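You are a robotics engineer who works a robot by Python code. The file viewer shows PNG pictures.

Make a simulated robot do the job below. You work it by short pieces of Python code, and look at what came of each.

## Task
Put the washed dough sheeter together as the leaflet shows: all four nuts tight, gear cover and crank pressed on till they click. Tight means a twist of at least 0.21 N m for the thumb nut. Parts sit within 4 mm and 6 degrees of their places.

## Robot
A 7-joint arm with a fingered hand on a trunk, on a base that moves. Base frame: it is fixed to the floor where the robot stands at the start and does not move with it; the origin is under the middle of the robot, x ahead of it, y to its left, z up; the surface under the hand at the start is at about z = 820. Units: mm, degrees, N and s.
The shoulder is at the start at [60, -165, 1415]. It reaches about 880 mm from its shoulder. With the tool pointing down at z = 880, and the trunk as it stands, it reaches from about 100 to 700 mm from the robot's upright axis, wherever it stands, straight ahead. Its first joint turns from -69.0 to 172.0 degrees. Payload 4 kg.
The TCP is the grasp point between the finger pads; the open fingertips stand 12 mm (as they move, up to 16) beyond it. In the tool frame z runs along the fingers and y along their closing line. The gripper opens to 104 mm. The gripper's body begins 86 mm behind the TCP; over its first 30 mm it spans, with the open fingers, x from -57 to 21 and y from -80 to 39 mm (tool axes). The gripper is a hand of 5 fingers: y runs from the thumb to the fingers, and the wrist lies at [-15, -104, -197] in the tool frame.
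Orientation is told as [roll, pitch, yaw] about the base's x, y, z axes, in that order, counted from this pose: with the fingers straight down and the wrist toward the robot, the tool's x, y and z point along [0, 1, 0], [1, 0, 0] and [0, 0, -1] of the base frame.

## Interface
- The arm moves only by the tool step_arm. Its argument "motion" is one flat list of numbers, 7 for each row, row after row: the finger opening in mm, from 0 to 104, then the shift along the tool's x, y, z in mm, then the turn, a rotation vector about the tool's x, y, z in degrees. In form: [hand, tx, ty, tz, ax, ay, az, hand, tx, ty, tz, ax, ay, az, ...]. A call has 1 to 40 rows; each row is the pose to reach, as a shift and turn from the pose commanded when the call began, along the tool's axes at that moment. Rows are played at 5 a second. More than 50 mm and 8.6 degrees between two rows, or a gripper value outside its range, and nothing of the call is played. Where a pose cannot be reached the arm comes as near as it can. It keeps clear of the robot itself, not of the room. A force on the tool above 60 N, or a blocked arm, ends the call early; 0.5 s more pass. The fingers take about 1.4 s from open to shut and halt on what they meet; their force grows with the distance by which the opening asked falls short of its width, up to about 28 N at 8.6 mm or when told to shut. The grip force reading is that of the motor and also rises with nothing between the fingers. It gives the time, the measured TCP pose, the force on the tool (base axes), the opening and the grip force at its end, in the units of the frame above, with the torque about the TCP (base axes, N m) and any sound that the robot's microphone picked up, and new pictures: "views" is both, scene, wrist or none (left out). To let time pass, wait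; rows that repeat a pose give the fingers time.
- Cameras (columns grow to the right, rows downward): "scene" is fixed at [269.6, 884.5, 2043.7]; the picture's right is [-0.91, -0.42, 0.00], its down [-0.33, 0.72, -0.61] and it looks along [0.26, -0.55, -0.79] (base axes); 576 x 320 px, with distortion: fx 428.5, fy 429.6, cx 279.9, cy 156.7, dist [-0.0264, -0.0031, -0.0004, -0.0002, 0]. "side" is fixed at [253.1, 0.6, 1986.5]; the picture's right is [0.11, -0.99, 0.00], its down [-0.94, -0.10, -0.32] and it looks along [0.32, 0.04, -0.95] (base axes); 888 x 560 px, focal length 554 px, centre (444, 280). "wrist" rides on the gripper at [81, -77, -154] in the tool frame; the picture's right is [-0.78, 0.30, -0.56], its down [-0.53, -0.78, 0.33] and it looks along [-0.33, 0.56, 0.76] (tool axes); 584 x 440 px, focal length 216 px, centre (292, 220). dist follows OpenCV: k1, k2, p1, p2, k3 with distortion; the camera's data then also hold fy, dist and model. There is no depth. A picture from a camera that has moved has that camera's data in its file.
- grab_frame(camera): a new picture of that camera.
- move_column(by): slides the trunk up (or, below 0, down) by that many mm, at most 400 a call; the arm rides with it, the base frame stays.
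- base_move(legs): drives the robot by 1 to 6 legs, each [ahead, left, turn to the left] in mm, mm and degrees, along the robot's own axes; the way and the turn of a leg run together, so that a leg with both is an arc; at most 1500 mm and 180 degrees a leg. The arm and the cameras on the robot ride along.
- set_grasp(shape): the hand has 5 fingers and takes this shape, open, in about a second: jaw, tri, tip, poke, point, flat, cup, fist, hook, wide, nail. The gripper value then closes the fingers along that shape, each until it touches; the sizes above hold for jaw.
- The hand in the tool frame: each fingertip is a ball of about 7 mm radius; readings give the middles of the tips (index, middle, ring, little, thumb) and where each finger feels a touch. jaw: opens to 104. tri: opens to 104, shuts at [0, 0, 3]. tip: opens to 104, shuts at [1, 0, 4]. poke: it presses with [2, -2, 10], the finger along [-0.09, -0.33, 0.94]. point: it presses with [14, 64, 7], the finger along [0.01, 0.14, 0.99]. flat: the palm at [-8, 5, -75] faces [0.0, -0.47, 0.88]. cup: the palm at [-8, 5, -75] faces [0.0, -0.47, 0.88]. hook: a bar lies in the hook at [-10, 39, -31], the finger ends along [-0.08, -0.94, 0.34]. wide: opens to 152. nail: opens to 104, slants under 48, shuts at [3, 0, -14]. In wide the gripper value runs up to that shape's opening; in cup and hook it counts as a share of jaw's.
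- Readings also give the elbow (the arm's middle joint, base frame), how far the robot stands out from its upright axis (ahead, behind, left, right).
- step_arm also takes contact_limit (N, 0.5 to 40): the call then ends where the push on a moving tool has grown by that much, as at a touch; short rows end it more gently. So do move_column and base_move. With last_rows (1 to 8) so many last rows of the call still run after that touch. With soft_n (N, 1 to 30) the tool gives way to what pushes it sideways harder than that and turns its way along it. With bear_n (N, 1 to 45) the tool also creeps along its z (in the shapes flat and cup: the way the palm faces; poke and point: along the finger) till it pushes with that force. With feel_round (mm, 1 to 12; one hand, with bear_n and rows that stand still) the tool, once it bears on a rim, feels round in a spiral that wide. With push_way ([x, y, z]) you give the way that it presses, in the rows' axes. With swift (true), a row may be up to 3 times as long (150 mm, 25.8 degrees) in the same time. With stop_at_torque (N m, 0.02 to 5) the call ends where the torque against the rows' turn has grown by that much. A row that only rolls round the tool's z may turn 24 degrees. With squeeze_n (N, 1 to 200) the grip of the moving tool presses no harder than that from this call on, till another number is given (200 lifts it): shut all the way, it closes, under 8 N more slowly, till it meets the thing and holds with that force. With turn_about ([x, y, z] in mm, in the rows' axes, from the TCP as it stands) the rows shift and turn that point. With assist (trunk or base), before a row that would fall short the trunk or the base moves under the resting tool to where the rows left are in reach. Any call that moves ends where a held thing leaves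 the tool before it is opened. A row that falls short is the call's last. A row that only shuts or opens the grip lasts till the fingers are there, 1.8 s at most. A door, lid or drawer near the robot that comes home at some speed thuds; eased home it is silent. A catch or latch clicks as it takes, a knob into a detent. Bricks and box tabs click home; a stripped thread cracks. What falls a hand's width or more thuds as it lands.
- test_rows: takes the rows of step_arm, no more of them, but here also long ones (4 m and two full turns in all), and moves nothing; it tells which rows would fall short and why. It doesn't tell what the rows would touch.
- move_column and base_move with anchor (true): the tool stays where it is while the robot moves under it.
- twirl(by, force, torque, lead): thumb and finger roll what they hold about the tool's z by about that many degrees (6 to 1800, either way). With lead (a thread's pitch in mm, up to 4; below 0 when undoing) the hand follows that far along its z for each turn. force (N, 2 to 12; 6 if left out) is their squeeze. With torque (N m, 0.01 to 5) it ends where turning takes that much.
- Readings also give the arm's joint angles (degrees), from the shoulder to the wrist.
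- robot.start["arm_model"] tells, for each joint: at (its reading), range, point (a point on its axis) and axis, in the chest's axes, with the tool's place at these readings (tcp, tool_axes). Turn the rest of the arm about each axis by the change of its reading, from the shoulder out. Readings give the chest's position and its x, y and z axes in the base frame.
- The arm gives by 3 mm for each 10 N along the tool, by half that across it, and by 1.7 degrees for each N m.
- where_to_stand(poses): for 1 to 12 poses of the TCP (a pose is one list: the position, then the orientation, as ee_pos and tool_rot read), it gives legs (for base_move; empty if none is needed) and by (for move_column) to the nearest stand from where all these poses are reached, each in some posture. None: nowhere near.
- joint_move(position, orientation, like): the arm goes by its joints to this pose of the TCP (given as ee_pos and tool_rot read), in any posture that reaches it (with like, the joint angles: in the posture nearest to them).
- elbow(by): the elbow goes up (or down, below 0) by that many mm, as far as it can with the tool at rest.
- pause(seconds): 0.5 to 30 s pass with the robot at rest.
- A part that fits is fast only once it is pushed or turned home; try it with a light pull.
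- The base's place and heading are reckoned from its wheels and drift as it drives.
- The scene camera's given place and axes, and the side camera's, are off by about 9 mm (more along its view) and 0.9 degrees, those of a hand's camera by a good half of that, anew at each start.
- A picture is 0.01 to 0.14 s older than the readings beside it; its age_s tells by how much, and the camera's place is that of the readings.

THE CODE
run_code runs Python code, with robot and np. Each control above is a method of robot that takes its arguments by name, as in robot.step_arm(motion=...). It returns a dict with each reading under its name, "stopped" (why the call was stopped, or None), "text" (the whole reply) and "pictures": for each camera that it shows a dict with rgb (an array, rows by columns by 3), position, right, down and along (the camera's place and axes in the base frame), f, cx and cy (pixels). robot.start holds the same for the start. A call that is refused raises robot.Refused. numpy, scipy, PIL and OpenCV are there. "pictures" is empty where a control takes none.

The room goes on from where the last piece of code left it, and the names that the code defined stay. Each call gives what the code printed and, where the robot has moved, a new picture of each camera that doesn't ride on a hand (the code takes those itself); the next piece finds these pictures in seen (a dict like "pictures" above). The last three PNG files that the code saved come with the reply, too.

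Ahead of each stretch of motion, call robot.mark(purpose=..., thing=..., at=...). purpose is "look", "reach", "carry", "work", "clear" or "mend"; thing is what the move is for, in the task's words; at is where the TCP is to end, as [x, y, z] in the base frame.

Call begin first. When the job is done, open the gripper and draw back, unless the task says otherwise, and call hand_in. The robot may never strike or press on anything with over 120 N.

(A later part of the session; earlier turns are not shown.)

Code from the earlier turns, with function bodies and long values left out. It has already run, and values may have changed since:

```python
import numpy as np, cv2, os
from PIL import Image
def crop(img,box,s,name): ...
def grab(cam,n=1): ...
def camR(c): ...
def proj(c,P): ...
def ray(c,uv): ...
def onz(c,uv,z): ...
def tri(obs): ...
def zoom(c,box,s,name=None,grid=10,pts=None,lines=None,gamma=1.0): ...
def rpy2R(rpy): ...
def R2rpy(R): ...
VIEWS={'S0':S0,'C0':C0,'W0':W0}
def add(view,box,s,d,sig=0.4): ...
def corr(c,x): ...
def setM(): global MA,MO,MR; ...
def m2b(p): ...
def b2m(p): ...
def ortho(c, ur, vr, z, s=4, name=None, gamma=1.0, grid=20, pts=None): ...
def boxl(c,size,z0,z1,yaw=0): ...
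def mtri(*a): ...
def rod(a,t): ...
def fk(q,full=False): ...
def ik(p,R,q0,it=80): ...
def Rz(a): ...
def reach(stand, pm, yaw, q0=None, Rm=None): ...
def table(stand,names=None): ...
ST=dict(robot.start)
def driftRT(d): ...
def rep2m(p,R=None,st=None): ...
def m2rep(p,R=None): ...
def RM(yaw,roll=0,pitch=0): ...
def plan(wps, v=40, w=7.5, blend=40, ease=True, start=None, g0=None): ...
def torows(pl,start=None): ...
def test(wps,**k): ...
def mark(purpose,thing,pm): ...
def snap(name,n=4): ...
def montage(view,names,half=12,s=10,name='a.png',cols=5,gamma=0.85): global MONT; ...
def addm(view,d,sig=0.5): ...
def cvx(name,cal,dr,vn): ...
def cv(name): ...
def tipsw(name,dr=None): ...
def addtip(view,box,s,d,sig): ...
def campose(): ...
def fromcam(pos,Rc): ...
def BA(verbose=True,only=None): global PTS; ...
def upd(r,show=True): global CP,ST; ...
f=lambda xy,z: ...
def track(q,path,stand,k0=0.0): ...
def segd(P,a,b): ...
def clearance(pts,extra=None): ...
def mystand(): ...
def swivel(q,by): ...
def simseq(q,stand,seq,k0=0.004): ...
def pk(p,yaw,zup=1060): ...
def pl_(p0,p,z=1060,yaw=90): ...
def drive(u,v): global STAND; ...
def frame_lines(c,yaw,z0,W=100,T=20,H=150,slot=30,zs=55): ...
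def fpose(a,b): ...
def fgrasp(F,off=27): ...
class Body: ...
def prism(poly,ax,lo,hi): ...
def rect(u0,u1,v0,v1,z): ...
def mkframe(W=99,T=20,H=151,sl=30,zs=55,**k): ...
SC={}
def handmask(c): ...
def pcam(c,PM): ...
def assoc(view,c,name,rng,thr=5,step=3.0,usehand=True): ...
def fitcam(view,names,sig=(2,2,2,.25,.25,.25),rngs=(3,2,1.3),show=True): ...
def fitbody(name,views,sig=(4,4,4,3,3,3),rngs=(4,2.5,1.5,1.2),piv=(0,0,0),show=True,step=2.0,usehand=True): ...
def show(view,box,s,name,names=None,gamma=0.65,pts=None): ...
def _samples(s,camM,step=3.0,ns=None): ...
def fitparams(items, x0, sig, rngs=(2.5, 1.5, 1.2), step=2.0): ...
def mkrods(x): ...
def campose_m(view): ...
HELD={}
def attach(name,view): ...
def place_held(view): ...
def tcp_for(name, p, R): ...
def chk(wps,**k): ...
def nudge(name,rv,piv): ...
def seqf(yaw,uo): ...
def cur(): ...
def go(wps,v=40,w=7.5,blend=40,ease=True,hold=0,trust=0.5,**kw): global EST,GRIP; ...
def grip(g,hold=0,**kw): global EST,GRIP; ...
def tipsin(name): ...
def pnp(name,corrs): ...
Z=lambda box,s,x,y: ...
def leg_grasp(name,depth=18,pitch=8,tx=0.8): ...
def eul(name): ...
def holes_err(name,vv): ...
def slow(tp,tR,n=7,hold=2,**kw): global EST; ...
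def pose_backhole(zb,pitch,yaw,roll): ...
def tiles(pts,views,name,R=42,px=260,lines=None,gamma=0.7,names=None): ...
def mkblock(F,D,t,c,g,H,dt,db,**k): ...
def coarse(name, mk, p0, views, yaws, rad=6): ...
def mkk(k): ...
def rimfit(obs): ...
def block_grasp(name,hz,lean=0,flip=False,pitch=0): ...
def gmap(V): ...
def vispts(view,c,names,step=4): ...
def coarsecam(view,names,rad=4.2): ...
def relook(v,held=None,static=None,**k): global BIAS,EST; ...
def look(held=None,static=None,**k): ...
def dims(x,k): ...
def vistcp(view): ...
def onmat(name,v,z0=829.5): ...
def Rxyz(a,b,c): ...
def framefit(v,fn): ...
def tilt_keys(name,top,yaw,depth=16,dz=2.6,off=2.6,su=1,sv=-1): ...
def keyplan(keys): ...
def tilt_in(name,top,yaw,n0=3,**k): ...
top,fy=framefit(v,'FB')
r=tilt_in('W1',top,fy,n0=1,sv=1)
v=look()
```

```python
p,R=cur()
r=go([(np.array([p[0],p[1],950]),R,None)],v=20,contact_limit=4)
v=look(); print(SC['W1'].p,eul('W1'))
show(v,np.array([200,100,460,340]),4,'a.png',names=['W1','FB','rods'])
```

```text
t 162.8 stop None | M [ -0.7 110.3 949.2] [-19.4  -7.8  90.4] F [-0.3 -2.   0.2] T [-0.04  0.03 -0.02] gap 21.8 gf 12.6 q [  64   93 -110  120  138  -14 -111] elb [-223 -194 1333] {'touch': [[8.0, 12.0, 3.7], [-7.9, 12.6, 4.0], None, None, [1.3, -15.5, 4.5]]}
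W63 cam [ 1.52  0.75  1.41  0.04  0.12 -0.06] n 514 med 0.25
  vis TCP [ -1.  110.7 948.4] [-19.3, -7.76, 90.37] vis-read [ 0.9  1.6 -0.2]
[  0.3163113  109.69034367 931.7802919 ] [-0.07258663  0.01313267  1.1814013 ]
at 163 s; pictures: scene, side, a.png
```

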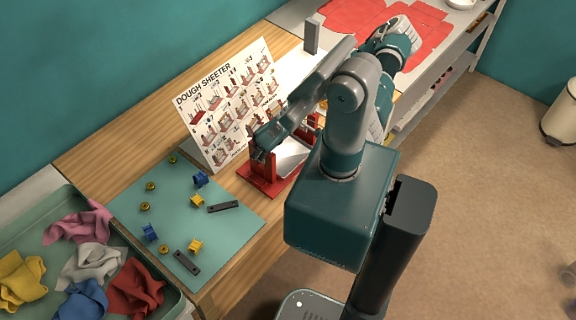

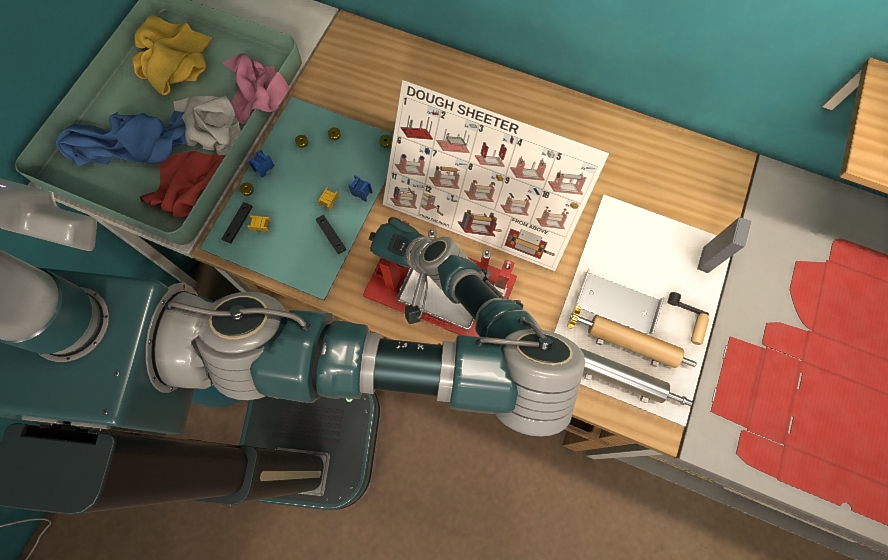

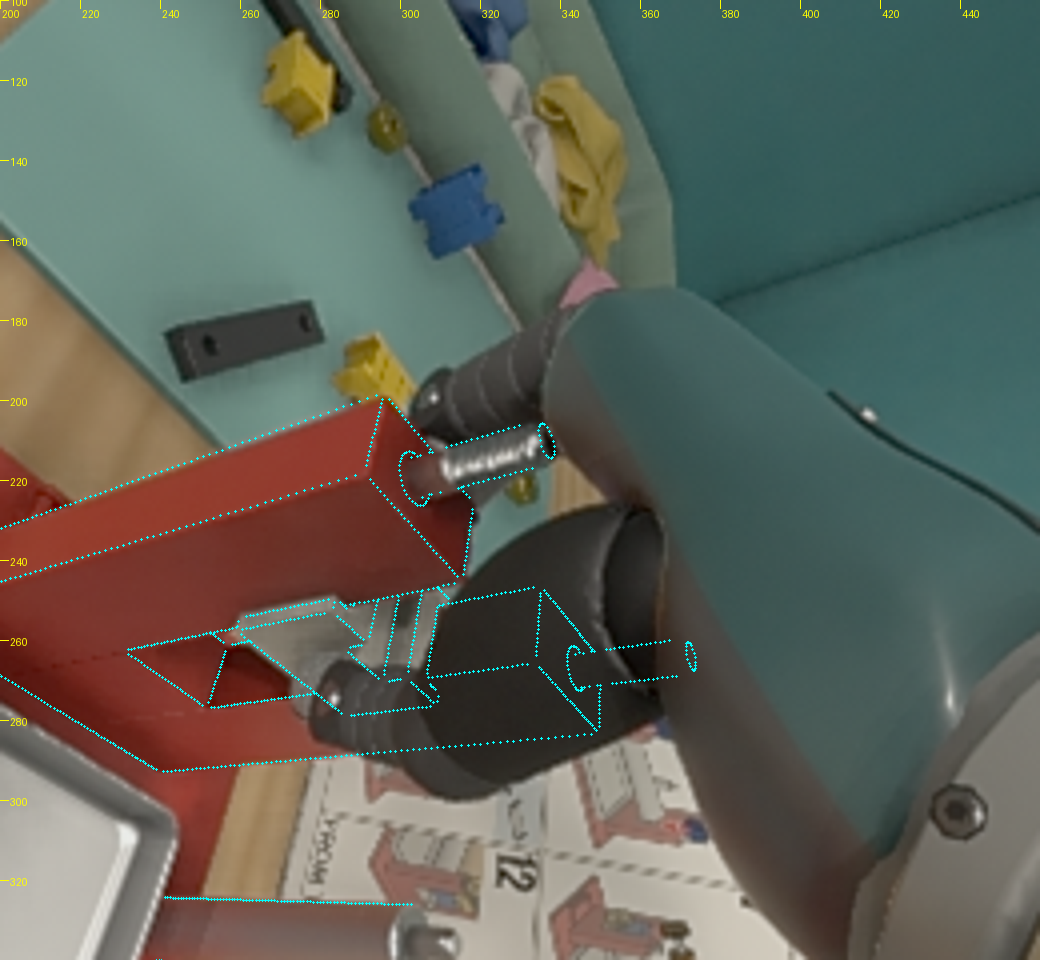

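```python
mark('clear','second white block',[0,110,1045])
r=grip(42); print(r['text'][-400:])
HELD.clear(); SC['W1'].p=np.array([0,109.8,889.]); SC['W1'].R=np.eye(3)
v=look(); fitbody('W1',[v],sig=(.5,.5,3,.5,.5,1),rngs=(3,2,1.2))
show(v,np.array([200,100,460,340]),4,'a.png',names=['W1','FB','rods'])
```

```text
t 165.2 stop None | M [ -0.  112.  948.6] [-19.4  -7.8  90.4] F [ 0.2 -0.4 -0.2] T [ 0.04 -0.03 -0.04] gap 40.7 gf 0.2 q [  64   93 -110  120  138  -14 -111] elb [-220 -196 1332] {'mean force': [-0.22, -0.26, 0.01]}
nt angles: [64.3, 93.2, -109.5, 119.5, 137.8, -14.1, -110.9]
elbow: [356.8, -94.3, 1331.5]
joints allow a turn about the tool's z of: [10.0, -210.0]
trunk travel left (down, up): [-836.0, 74.0]
robot x, y, heading: [301.3, 414.3, -0.3]
stands out: [394.0, 240.0, 240.0, 576.0]
chest position: [300.9, 408.2, 1339.5]
chest axes: [[1.0, -0.0014, -0.0009], [0.0014, 1.0, 0.0038], [0.0008, -0.0038, 1.0]]
W64 cam [ 1.18 -0.32  1.06  0.01  0.03  0.03] n 512 med 0.24
  vis TCP [ -0.6 112.2 948.7] [-19.41, -7.8, 90.42] vis-read [0.5 1.6 0.2]
W1 p [ -0.06 109.59 888.38] rpy [-1.31 -0.01 -0.16] n 122 med 0.32 sd [0.5  0.43 0.78 1.18 0.47 0.54]
at 165 s; pictures: scene, side, a.png
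```

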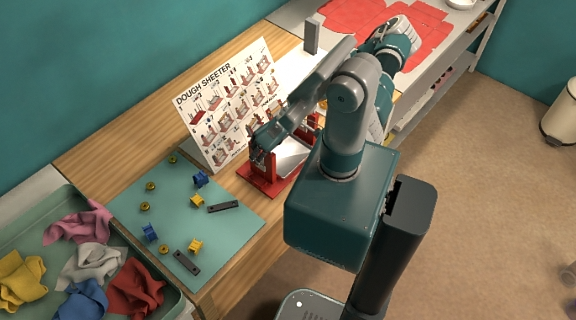

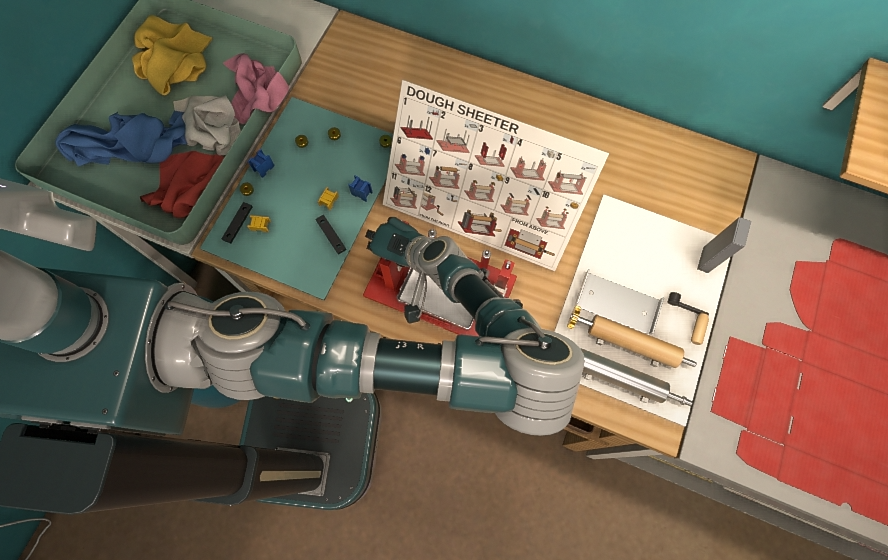

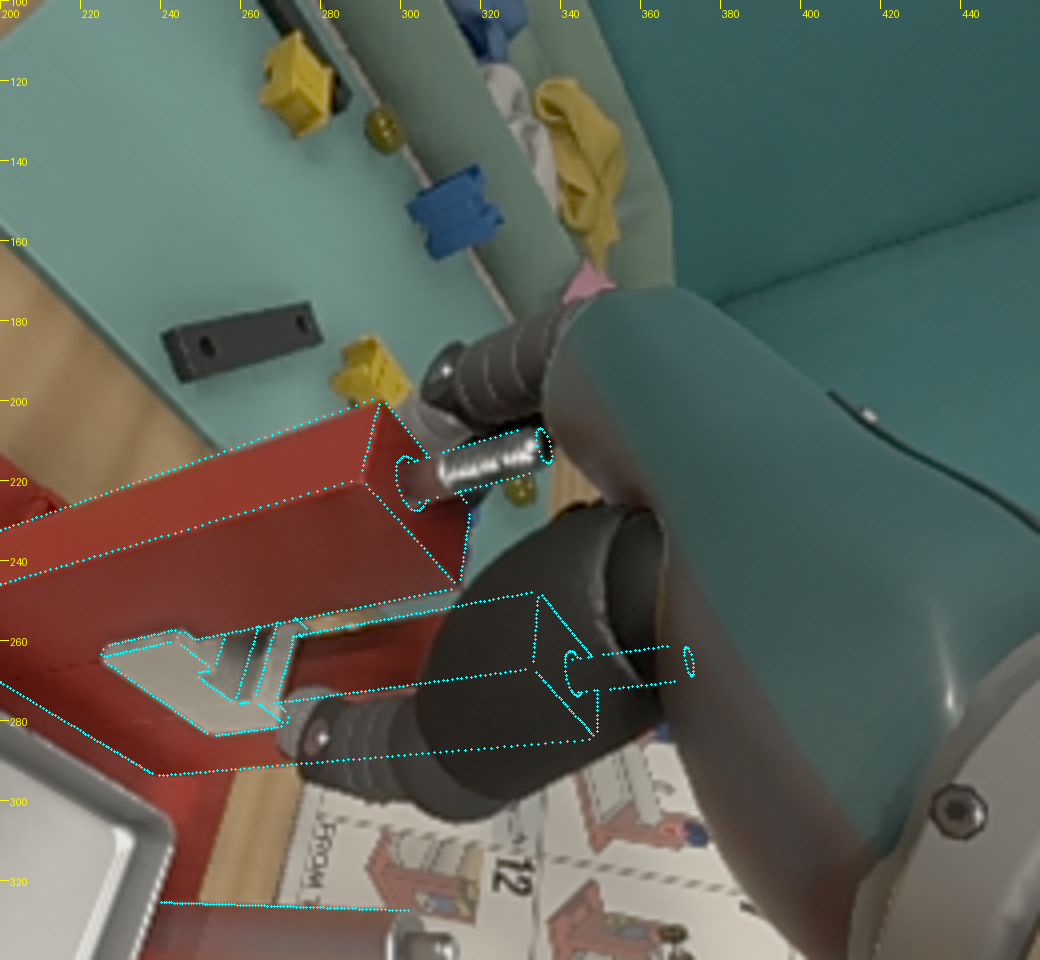

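```python
for k in VIEWS:
    if k[0]=='W':
        c=cv(k); P=np.array([[-45,-405,858.]]); d=(m2b(P)-c['position'])@c['along']
        uv=pcam(c,P)[0]
        if d[0]>0 and 0<uv[0]<584 and 0<uv[1]<440: print(k,np.round(b2m(c['position'])),np.round(uv),np.round(d))
```

```text
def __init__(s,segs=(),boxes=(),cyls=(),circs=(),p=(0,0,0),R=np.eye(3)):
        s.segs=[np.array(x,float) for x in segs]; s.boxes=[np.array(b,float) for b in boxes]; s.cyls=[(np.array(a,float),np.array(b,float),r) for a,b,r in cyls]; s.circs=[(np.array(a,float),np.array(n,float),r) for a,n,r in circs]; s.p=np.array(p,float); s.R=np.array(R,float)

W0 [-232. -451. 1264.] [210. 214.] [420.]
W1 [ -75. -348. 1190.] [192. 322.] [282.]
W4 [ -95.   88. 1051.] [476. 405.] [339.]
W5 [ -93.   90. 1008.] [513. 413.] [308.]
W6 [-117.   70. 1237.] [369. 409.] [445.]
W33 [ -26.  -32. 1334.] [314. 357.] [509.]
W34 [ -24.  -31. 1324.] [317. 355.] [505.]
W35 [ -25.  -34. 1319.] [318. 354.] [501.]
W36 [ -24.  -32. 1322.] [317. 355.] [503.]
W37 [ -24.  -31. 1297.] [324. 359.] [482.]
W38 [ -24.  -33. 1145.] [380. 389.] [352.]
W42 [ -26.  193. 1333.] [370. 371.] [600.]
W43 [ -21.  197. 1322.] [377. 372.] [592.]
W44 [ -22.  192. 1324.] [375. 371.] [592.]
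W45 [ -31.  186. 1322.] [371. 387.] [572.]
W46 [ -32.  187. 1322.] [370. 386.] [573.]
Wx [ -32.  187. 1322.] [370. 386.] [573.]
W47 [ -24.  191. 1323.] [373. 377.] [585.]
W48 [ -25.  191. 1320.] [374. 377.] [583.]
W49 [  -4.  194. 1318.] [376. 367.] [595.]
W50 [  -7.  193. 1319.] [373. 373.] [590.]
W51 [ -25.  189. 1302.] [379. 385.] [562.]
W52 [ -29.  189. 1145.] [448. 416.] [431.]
at 165 s; pictures: none, as the robot has not moved
```

```python
def autobox(view,P,m=15):
    uv=pcam(cv(view),np.array(P,float)); H,W=VIEWS[view]['rgb'].shape[:2]
    return np.array([max(0,int(uv[:,0].min()-m)),max(0,int(uv[:,1].min()-m)),min(W,int(uv[:,0].max()+m)),min(H,int(uv[:,1].max()+m))])
PB=[[u,v_,z] for u in(-80,70) for v_ in(-570,-250) for z in(828,885)]
for k,fn in(('W1','a.png'),('W0','b.png'),('S0','c.png')):
    b=autobox(k,PB,5); s=int(1150/max(b[2]-b[0],b[3]-b[1])*2)/2; print(k,b,s)
    zoom(cv(k),b,s,fn,grid=10,gamma=0.8)
```

```text
W1 [ 48 174 327 440] 4.0
W0 [124 116 306 292] 6.0
S0 [537 288 727 430] 6.0
at 165 s; pictures: a.png, b.png, c.png
```

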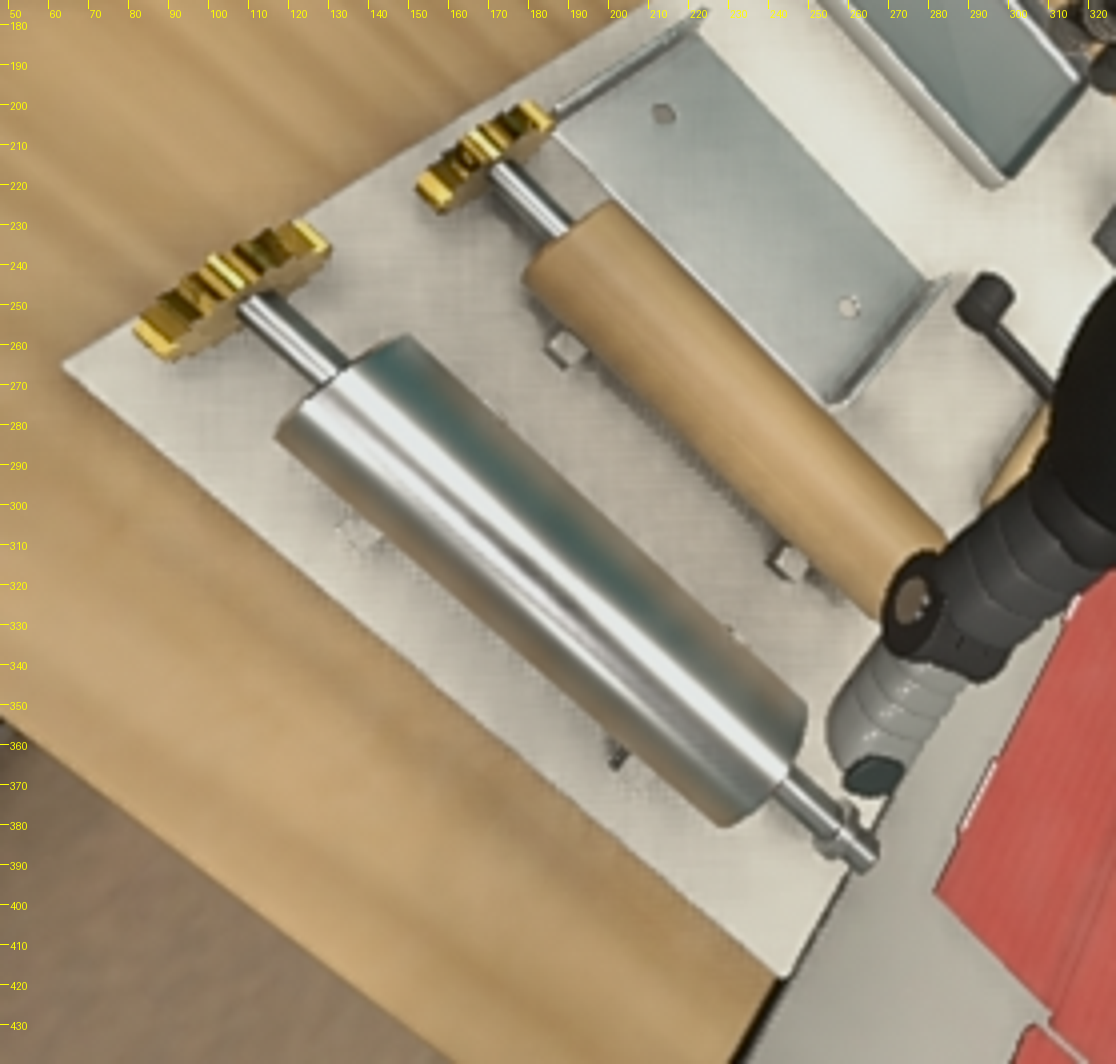

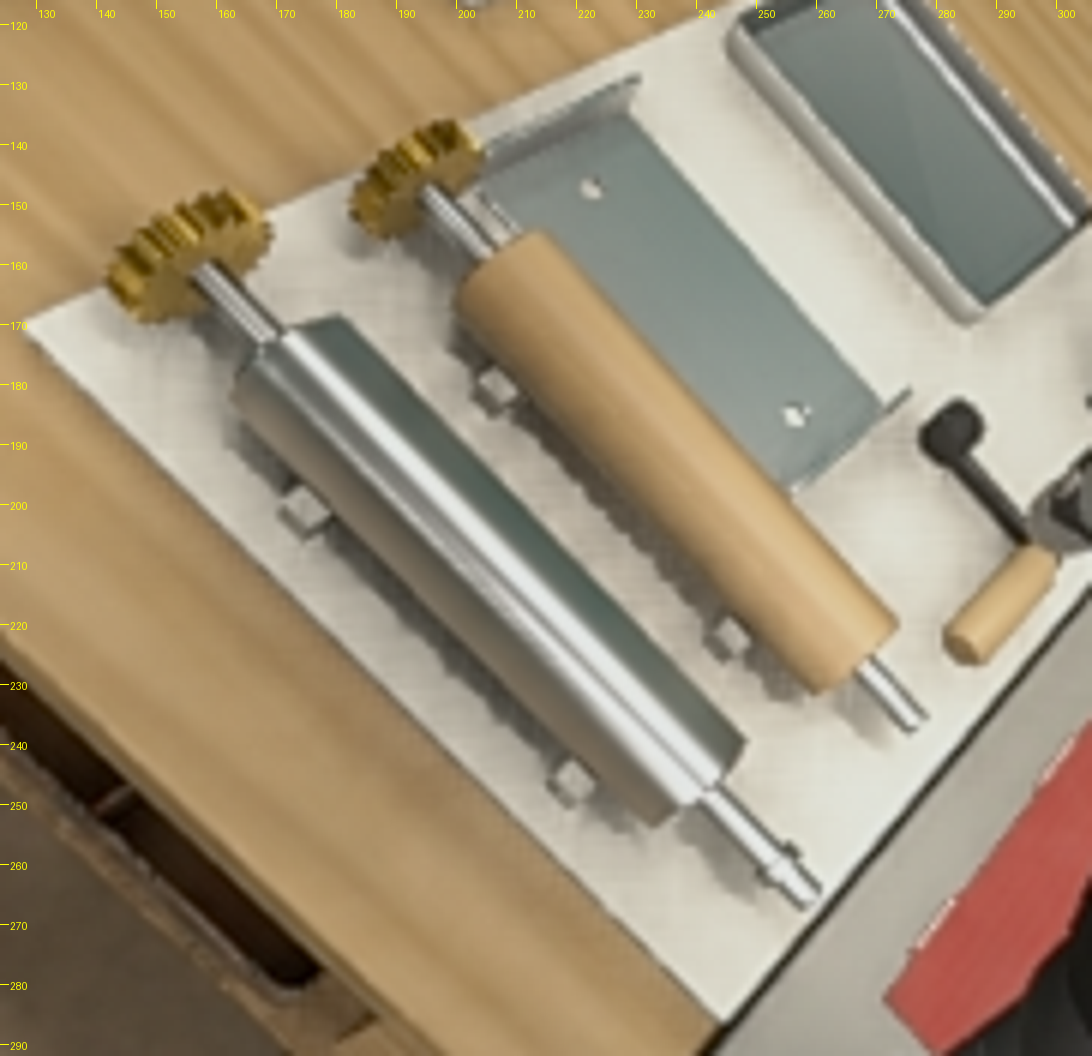

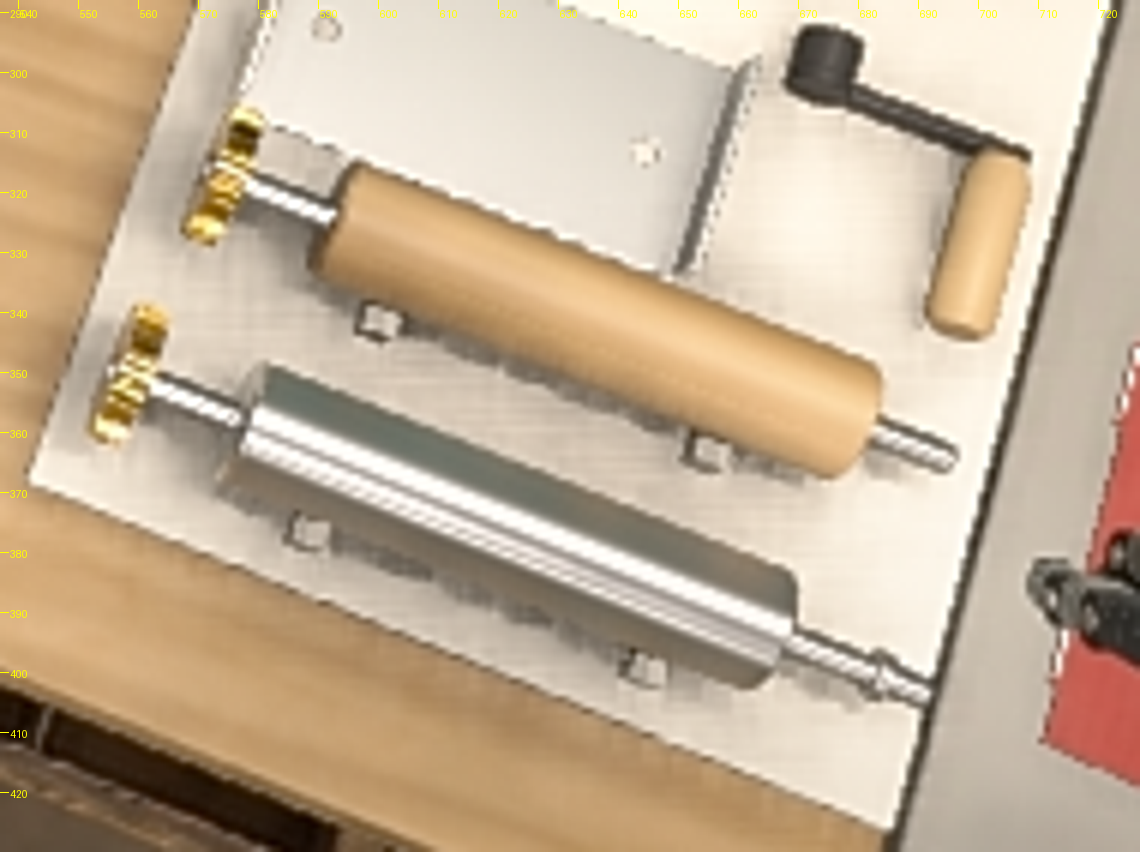

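```python
bW1=(48,174);bW0=(124,116);bS=(537,288)
print('steel end',mtri(('W1',bW1,4,(866,862)),('W0',bW0,6,(812,898)),('S0',bS,6,(932,696))))
print('steel collar',mtri(('W1',bW1,4,(835,830)),('W0',bW0,6,(779,865)),('S0',bS,6,(883,676))))
print('steel gear in',mtri(('W1',bW1,4,(252,298)),('W0',bW0,6,(202,268)),('S0',bS,6,(150,388))))
print('wood gear in',mtri(('W1',bW1,4,(500,168)),('W0',bW0,6,(432,192)),('S0',bS,6,(245,186))))
print('wood end',mtri(('W0',bW0,6,(917,722)),('S0',bS,6,(955,458))))
def o3(v,b,s,pts,z): return np.round(b2m(onz(cv(v),np.array(pts)/s+b,z)),1)
print(o3('W1',bW1,4,[(277,435),(410,338),(735,826),(806,712),(525,275),(610,203),(140,335),(325,240)],858))
print(o3('S0',bS,6,[(218,490),(268,365),(750,688),(795,575),(312,268),(360,163),(835,478),(880,370)],858))
```

```text
steel end (array([ -46.8, -547.2,  859.4]), [array([0.7, 0.2]), array([0.2, 0.3]), array([-0.9, -0.2])])
steel collar (array([ -45.9, -531.4,  857.3]), [array([0.5, 0.3]), array([0.2, 0.2]), array([-0.7, -0.2])])
steel gear in (array([ -46.6, -274.1,  863.6]), [array([-1. ,  1.8]), array([ 0.3, -0.1]), array([-0.3, -0.9])])
wood gear in (array([  32.8, -283.2,  863.2]), [array([-0. ,  0.7]), array([-0.2, -0.2]), array([-0. , -0.3])])
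wood end (array([  33.6, -535.5,  859.6]), [array([0.6, 0.1]), array([-0.7,  0.1])])
[[ -65.1 -308.2  858. ]
 [ -23.6 -309.4  858. ]
 [ -63.7 -497.6  858. ]
 [ -25.7 -496.7  858. ]
 [  14.9 -316.3  858. ]
 [  55.  -314.9  858. ]
 [ -68.4 -263.4  858. ]
 [ -19.5 -269.1  858. ]]
[[ -71.1 -308.2  858. ]
 [ -23.6 -310.8  858. ]
 [ -66.6 -492.5  858. ]
 [ -24.4 -496.9  858. ]
 [  14.8 -314.6  858. ]
 [  57.2 -318.9  858. ]
 [  12.7 -501.1  858. ]
 [  54.9 -506.1  858. ]]
at 165 s; pictures: none, as the robot has not moved
```

```python
def mkroll(Rb,L,r,g0,g1,Rg,e,c0=None,c1=None,rc=None,**k):
    Y=lambda y:(0,y,0); n=(0,1,0)
    cy=[(Y(-L),Y(L),Rb),(Y(L),Y(g0),r),(Y(-e),Y(-L),r),(Y(g0),Y(g1),Rg)]
    ci=[(Y(L),n,Rb),(Y(-L),n,Rb),(Y(g0),n,Rg),(Y(g1),n,Rg),(Y(-e),n,r)]
    if c0: cy+=[(Y(-c1),Y(-c0),rc)]; ci+=[(Y(-c0),n,rc),(Y(-c1),n,rc)]
    return Body([],[],cy,ci,**k)
def mkRS(x): return mkroll(x[5],x[6],x[7],x[8],x[9],x[10],x[11],x[12],x[13],x[14],p=x[:3],R=Rxyz(x[3],0,x[4]))
def mkRW(x): return mkroll(x[5],x[6],x[7],x[8],x[9],x[10],x[11],p=x[:3],R=Rxyz(x[3],0,x[4]))
vs=['W0','W1','S0','W6','W38']
xS=fitparams([('RS',mkRS,vs[:3])],[-45.5,-402.5,858,0,0,21,93.5,5,130,140,24,145,127,131,8.5],[3,3,3,.5,1,2,2,1,3,3,2,3,3,3,2])
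xW=fitparams([('RW',mkRW,vs[:3])],[34,-410,858,0,0,21,93.5,5,130,140,24,126],[3,3,3,.5,1,2,2,1,3,3,2,3])
show('W1',np.array([48,174,327,440]),4,'a.png',names=['RS','RW'])
show('W0',np.array([124,116,306,292]),6,'b.png',names=['RS','RW'])
show('S0',np.array([537,288,727,430]),6,'c.png',names=['RS','RW'])
```

```text
x [-44.96, -400.7, 856.2, 0.03, -0.24, 21.63, 92.62, 5.8, 128.01, 138.47, 23.64, 146.79, 128.47, 132.98, 8.65] 
 sd [0.1, 0.16, 0.39, 0.17, 0.05, 0.12, 0.18, 0.12, 0.25, 0.25, 0.19, 0.55, 0.44, 0.5, 0.26] n 1354 med 0.2
x [35.02, -408.79, 856.22, -0.03, -0.09, 21.51, 93.31, 2.73, 127.62, 138.01, 24.02, 128.97] 
 sd [0.27, 0.22, 0.6, 0.24, 0.12, 0.17, 0.23, 0.19, 0.32, 0.31, 0.24, 0.9] n 1132 med 0.26
at 165 s; pictures: a.png, b.png, c.png
```

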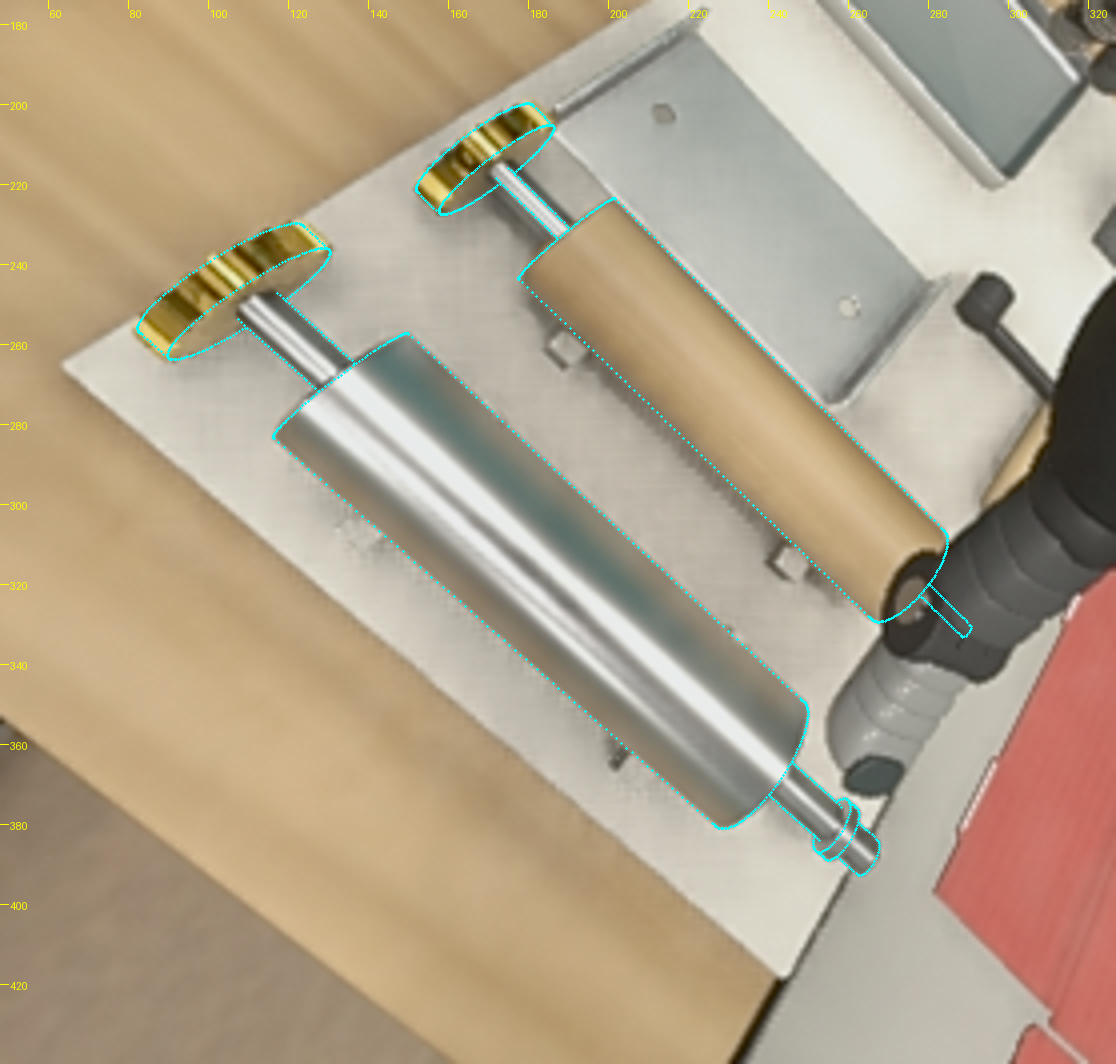

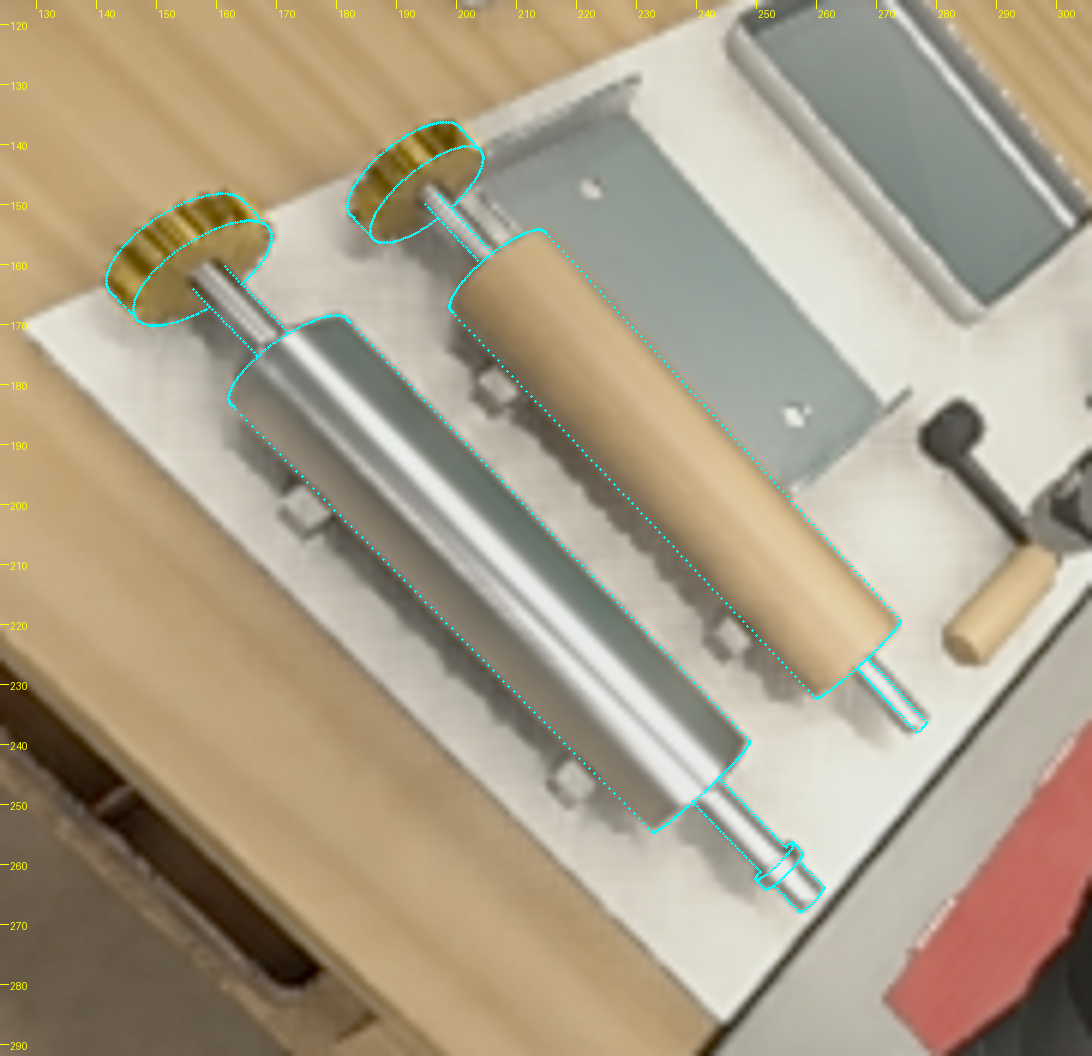

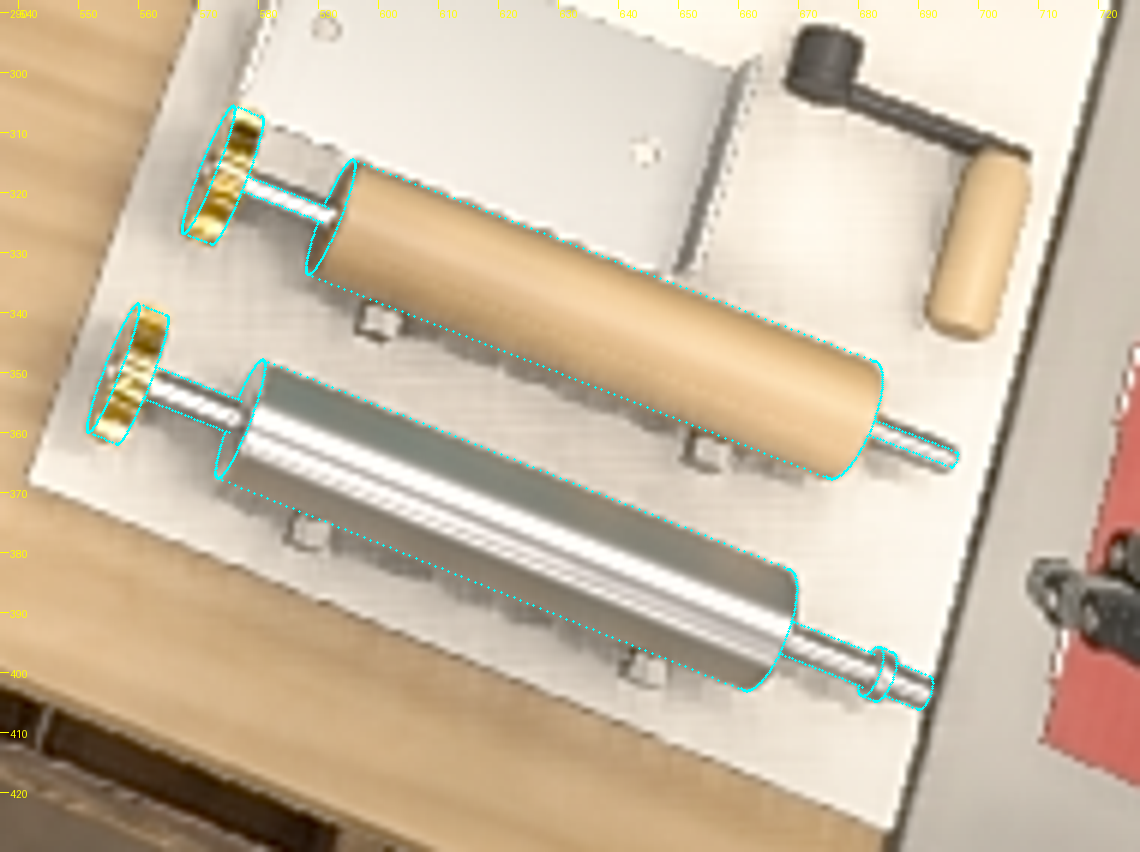

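```python
xW[7]=5.8; SC['RW']=mkRW(xW)
print(mystand())
s0=mystand(); q0=np.array(ST['joint angles'],float)
p,R=cur()
def seqs():
    R0=RM(0); S=[]
    S.append(('toS',[((-45,-394,960),R0,None),((-45,-394,853),None,None)]))
    S.append(('plS',[((-45,-394,1060),None,None),((0,7,1060),None,None),((0,7,913),None,None)]))
    g,Rg=block_grasp('U2',30,20,True); S.append(('U2',[((0,7,1060),None,None),(g+[0,0,150],Rg,None),(g,None,None)]))
    S.append(('plU2',[(g+[0,0,170],None,None),((0,-110,1060),RM(90,-20),None),((0,-110,960),None,None)]))
    g,Rg=block_grasp('U1',30,20,False); S.append(('U1',[((0,-110,1060),None,None),(g+[0,0,150],Rg,None),(g,None,None)]))
    S.append(('plU1',[(g+[0,0,170],None,None),((0,110,1060),RM(90,-20),None),((0,110,960),None,None)]))
    S.append(('toW',[((0,110,1060),None,None),((35,-380,1060),R0,None),((35,-380,853),None,None)]))
    S.append(('plW',[((35,-380,1060),None,None),((0,30,1060),None,None),((0,30,960),None,None)]))
    return S
for vv in(272,200,140,80):
    st=(-415,vv,s0[2],s0[3]); print('stand',vv)
    simseq(q0,st,[('up',[(np.array([p[0],p[1]+vv-272,1060]),None,None)])]+seqs())
```

```text
(np.float64(-415.4848677436611), np.float64(270.14284642199686), np.float64(16.37703287198232), np.float64(1339.667559166449))
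stand 272
 up     err    0 clear   75 lim  15 [ 65 105 -92 129 122 -28 -85] [-277 -202 1368]
 toS    err    0 clear  114 lim   1 [ 147  124 -144   37  112  -50  -74] [-312 -165 1180]
 plS    err    0 clear   58 lim   6 [  87   97 -139  125    2  -40   96] [-244 -198 1328]
 U2     err    0 clear   70 lim   4 [  67   31 -108   89   31  -83   96] [  -4   61 1216]
 plU2   err    0 clear   72 lim  11 [  93  111 -126   95  137  -49 -127] [-322 -205 1325]
 U1     err    0 clear   82 lim  15 [ 57  19 -92  80  27 -41  21] [ -25  122 1159]
 plU1   err    0 clear   72 lim  10 [ 58  94 -99 124  94 -16 -67] [-220 -192 1340]
 toW    err  142 clear   85 lim   0 [ 170  123 -147   28   92  -52  -70] [-244 -148 1164]
 plW    err    0 clear   95 lim   3 [ 104  105 -144  133   17  -48   77] [-286 -202 1308]
stand 200
 up     err    0 clear   62 lim  15 [ 65 105 -92 129 122 -28 -85] [-277 -274 1368]
 toS    err    0 clear  122 lim   1 [ 126  126 -146   65  116  -32  -58] [-372 -247 1214]
 plS    err    2 clear   58 lim   0 [  65   84 -119  129    2  -54  105] [-177 -247 1311]
 U2     err    3 clear   70 lim   0 [  64   20 -103   80   31  -87   94] [  -6   49 1194]
 plU2   err    0 clear   72 lim   9 [  85  108 -122  107  134  -37 -118] [-305 -277 1339]
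 U1     err    0 clear   75 lim  13 [ 56   7 -90  67  29 -41  18] [ -35  122 1152]
 plU1   err    0 clear   72 lim   8 [ 53  84 -92 128  57 -21 -26] [-175 -246 1307]
 toW    err  114 clear   85 lim   0 [ 110  103 -147   67  164  -17  -76] [-273 -273 1303]
 plW    err   80 clear   97 lim   0 [-62 147 -12 137 164  59 -10] [ -12  -44 1457]
stand 140
 up     err    0 clear   43 lim  15 [ 65 105 -92 129 122 -28 -85] [-277 -334 1368]
 toS    err    8 clear  133 lim   0 [ 115  124 -147   81  113  -19  -45] [-383 -317 1250]
 plS    err   24 clear   58 lim   0 [  58   74 -110  131    5  -65  106] [-135 -280 1277]
 U2     err   10 clear   70 lim   0 [  63   11 -101   70   32  -87   92] [ -13   46 1185]
 plU2   err    0 clear   72 lim   7 [  79  103 -118  115  126  -27 -106] [-279 -335 1344]
 U1     err    0 clear   82 lim  12 [ 57  -5 -90  52  33 -38  14] [ -54  129 1158]
 plU1   err    0 clear   72 lim   7 [ 51  74 -88 129  43 -30 -10] [-137 -280 1270]
 toW    err   73 clear   85 lim   0 [ 102  101 -147   78  164   -6  -72] [-266 -333 1314]
 plW    err   39 clear  103 lim   0 [-65 147  -1 139 164  63 -16] [  -5  -99 1443]
stand 80
 up     err    0 clear   60 lim  15 [ 65 105 -92 129 122 -28 -85] [-277 -394 1368]
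 toS    err   23 clear  148 lim   0 [  94  112 -147   93  126    2  -41] [-332 -396 1316]
 plS    err  134 clear  106 lim   0 [-66 147  10 136 164  70 -23] [  -2 -155 1440]
 U2     err  578 clear  108 lim   0 [-66 147  68 134 164 115 -73] [  -4 -142 1454]
 plU2   err  570 clear   72 lim   0 [ 11  98 -57 121 126 -12 -98] [-213 -380 1374]
 U1     err  572 clear   85 lim   0 [ -66  147   58  113  164   72 -110] [  -3 -143 1451]
 plU1   err  563 clear   86 lim   0 [-66 147  17 128 155  31 -84] [  -2 -153 1441]
 toW    err    2 clear   86 lim   0 [  54   93 -117   87  112   10   -9] [-220 -384 1333]
 plW    err   95 clear  122 lim   0 [-66 147  13 141 164  70 -24] [  -2 -154 1440]
at 165 s; pictures: none, as the robot has not moved
```

```python
def trial(seq,dv=0,du=0,dz=0,pre=None):
    pl=[];names=[]
    p0,R0_=cur(); Rl=R0_
    for w in (pre or []):
        Rl=w[1] if w[1] is not None else Rl; pl.append((np.array(w[0],float),Rl,50)); names.append('pre')
    for n,wps in seq:
        for w in wps:
            Rl=w[1] if w[1] is not None else Rl; pl.append((np.array(w[0],float)-[du,dv,dz],Rl,50)); names.append(n)
    try: t=robot.test_rows(motion=torows(pl))['text'].split('\nfingertips')[0]
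    except Exception as e: t=str(e)
    print(dv,du,dz,t); return names
p,R=cur(); pre=[([p[0],p[1],1060],None)]
S=seqs()
for dv in(0,-70,-130,-200,-330):
    nm=trial(S[:4],dv,pre=pre)
print(list(enumerate(nm,1)))
```

```text
0 0 0 every row is in reach
-70 0 0 would fall short: row 5, 7 (row 5: joint 4 at its end (1 is at the shoulder); short by 36.0 mm and 0.0 degrees; another posture of the arm reaches the last pose; with assist the robot looks for a place from which the rows are in reach)
-130 0 0 would fall short: row 5, 6, 7 (row 5: joint 4 at its end (1 is at the shoulder); short by 113.0 mm and 0.0 degrees; another posture of the arm reaches the last pose; with assist the robot looks for a place from which the rows are in reach)
-200 0 0 would fall short: row 5, 6, 7, 8, 9, 10, 11 (row 5: joint 4, 5 at its end (1 is at the shoulder); short by 201.0 mm and 0.0 degrees; another posture of the arm reaches the last pose; with assist the robot looks for a place from which the rows are in reach)
-330 0 0 would fall short: row 5, 6, 7, 8, 9, 10, 11 (row 5: joint 4 at its end (1 is at the shoulder); short by 347.0 mm and 0.0 degrees; another posture of the arm reaches the last pose; with assist the robot looks for a place from which the rows are in reach)
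[(1, 'pre'), (2, 'toS'), (3, 'toS'), (4, 'plS'), (5, 'plS'), (6, 'plS'), (7, 'U2'), (8, 'U2'), (9, 'U2'), (10, 'plU2'), (11, 'plU2'), (12, 'plU2')]
at 165 s; pictures: scene, side
```

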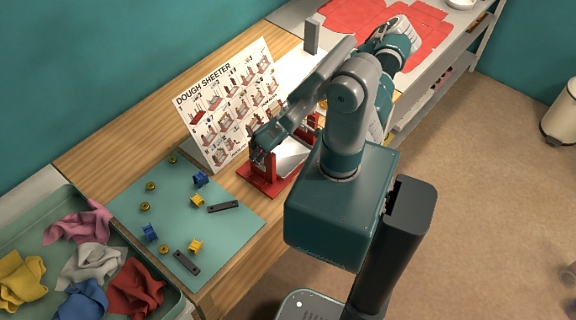

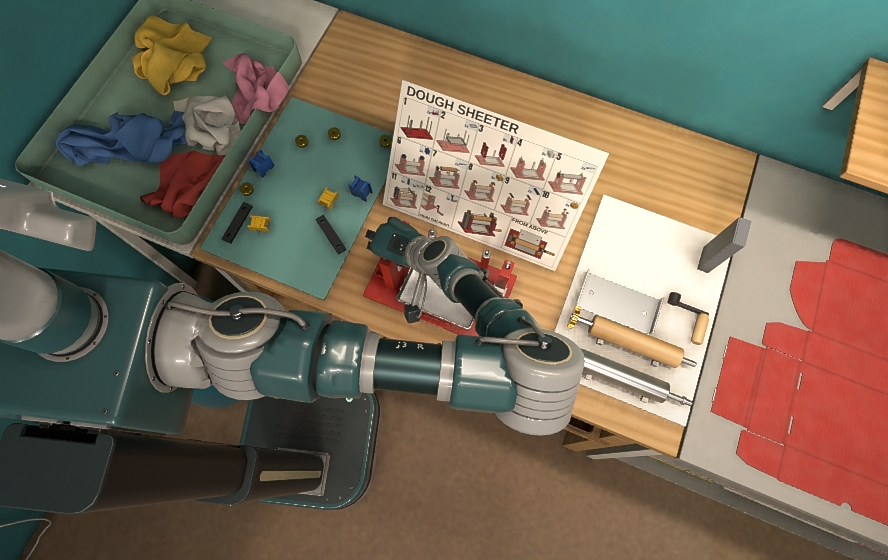

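```python
nm=trial([S[6],S[7]],0,pre=pre)
nm=trial(S[:2]+[S[6],S[7]],0,pre=pre)
print(ST['chest position'], robot.start['arm_model'])
for pit in(0,10,-10):
    Rg=RM(0,0,pit); print('pitch',pit)
    simseq(q0,s0,[('up',[([p[0],p[1],1050],None,None)]),('toS',[((-30,-250,1050),RM(25,-5,pit),None),((-45,-394,940),Rg,None)]),('dn',[((-45,-394,853),None,None)]),('lift',[((-45,-394,1050),None,None)]),('car',[((0,7,1050),RM(0,0,10),None)]),('pl',[((0,7,913),None,None)])])
```

```text
0 0 0 would fall short: row 4, 5 (row 4: joint 3, 5 at its end (1 is at the shoulder); short by 84.0 mm and 0.0 degrees; another posture of the arm reaches the last pose; with assist the robot looks for a place from which the rows are in reach)
0 0 0 would fall short: row 7, 8 (row 7: joint 4 at its end (1 is at the shoulder); short by 46.0 mm and 0.0 degrees; another posture of the arm reaches the last pose; with assist the robot looks for a place from which the rows are in reach)
[300.9, 408.2, 1339.5] {'at': [-33.85, 45.3, 41.19, 123.81, 57.68, -70.43, 0.59], 'range': [[-66.0, 170.0], [-23.0, 147.0], [-147.0, 147.0], [2.0, 144.0], [-164.0, 164.0], [-115.0, 115.0], [-172.0, 172.0]], 'point': [[59.5, -89.8, 0.3], [59.5, -159.8, 0.5], [19.5, -232.5, -58.8], [-55.9, -411.5, -197.8], [45.1, -427.3, -177.1], [252.6, -424.7, -111.8], [285.8, -425.0, -155.7]], 'axis': [[0.0, -1.0, 0.0037], [-0.8307, 0.0021, 0.5568], [-0.3916, -0.713, -0.5816], [-0.2492, -0.5263, 0.813], [0.9539, 0.0118, 0.3], [0.0083, -0.9999, 0.0128], [0.6023, -0.0052, -0.7983]], 'slides': [False, False, False, False, False, False, False], 'tcp': [357.2, -411.0, -309.0], 'tool_axes': [[-0.0001, 1.0, -0.0066], [1.0, 0.0001, 0.0006], [0.0006, -0.0066, -1.0]]}
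pitch 0
 up     err    0 clear   74 lim  15 [ 65 103 -93 129 121 -27 -85] [-271 -203 1366]
 toS    err    0 clear  137 lim  10 [ 105  114 -137   56  146  -39  -72] [-338 -203 1294]
 dn     err    0 clear  231 lim   1 [ 147  124 -144   38  112  -49  -73] [-315 -167 1180]
 lift   err    0 clear  240 lim   5 [ 106  123 -108   66  111  -56  -49] [-385 -195 1289]
 car    err    0 clear  154 lim  10 [  85  108 -104  134   57  -58   52] [-306 -207 1344]
 pl     err    0 clear   52 lim  10 [  73   94 -120  122   27  -40   79] [-225 -195 1333]
pitch 10
 up     err    0 clear   74 lim  15 [ 65 103 -93 129 121 -27 -85] [-271 -203 1366]
 toS    err    0 clear  142 lim  11 [  91  105 -136   53  151  -40  -66] [-291 -206 1326]
 dn     err  125 clear  244 lim   0 [ 107  103 -147   52  164  -32  -76] [-277 -203 1306]
 lift   err   98 clear  244 lim   0 [  61  113 -100   63  144  -46  -56] [-321 -203 1394]
 car    err    0 clear  155 lim   1 [-28 146 -37 134 157  21  -9] [-121  -16 1578]
 pl     err    0 clear   52 lim   2 [-61 138 -20 122 158  37  -9] [ -31  -27 1443]
pitch -10
 up     err    0 clear   74 lim  15 [ 65 103 -93 129 121 -27 -85] [-271 -203 1366]
 toS    err    0 clear  131 lim  13 [ 116  123 -134   56  144  -40  -80] [-372 -191 1254]
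 dn     err    0 clear  239 lim   4 [ 146  127 -142   37  127  -48  -87] [-328 -161 1171]
 lift   err    0 clear  248 lim   7 [ 105  127 -110   68  124  -48  -59] [-408 -189 1285]
 car    err    0 clear  152 lim  10 [ 68 108 -90 134  56 -53  56] [-296 -205 1374]
 pl     err    0 clear   52 lim  10 [  58   93 -106  122   26  -40   81] [-221 -194 1337]
at 165 s; pictures: scene, side
```

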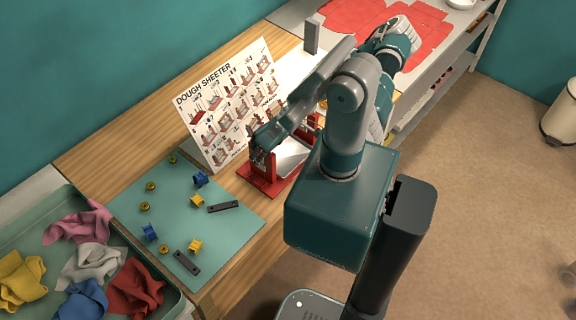

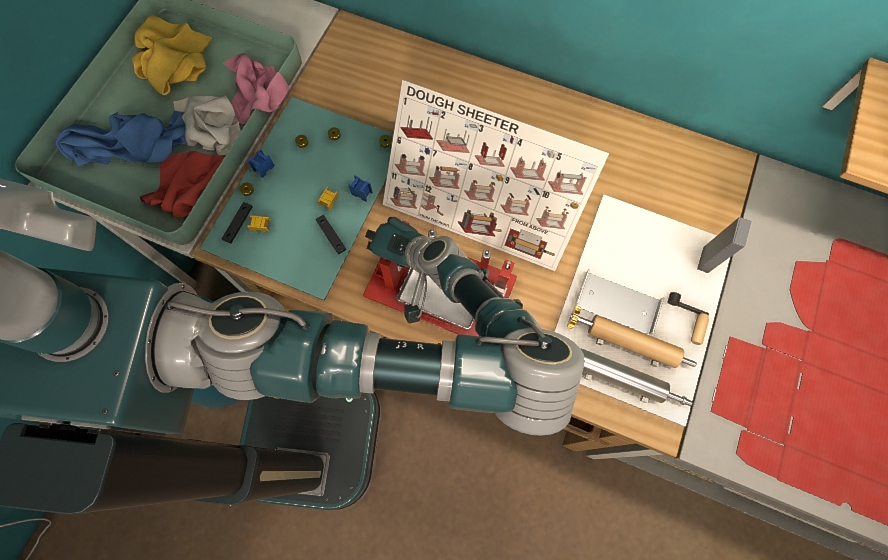

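```python
p,R=cur(); RG=RM(-0.2,0,-6)
gS=SC['RS'].p+[0,7,0]+RG@[0,0,3]
w1=[([p[0],p[1],1020],None,None),([p[0]-3,p[1]-10,1055],None,None)]
w2=[((-25,-200,1055),RM(30,-6,-7),58),(gS+[-8,12,110],RG,66),(gS-RG@[0,0,62],RG,66)]
chk(w1+w2,v=45,w=8); chk(w1+w2+[(gS,None,None)],v=45,w=8)
print(gS)
```

```text
rows 18 err 0 clear 75 lim 7 [ 119  121 -140   53  142  -40  -78] | every row is in reach
rows 19 err 0 clear 76 lim 2 [ 145  126 -144   38  123  -47  -81] | every row is in reach
[ -44.64160505 -393.70300116  853.21505629]
at 165 s; pictures: scene, side
```

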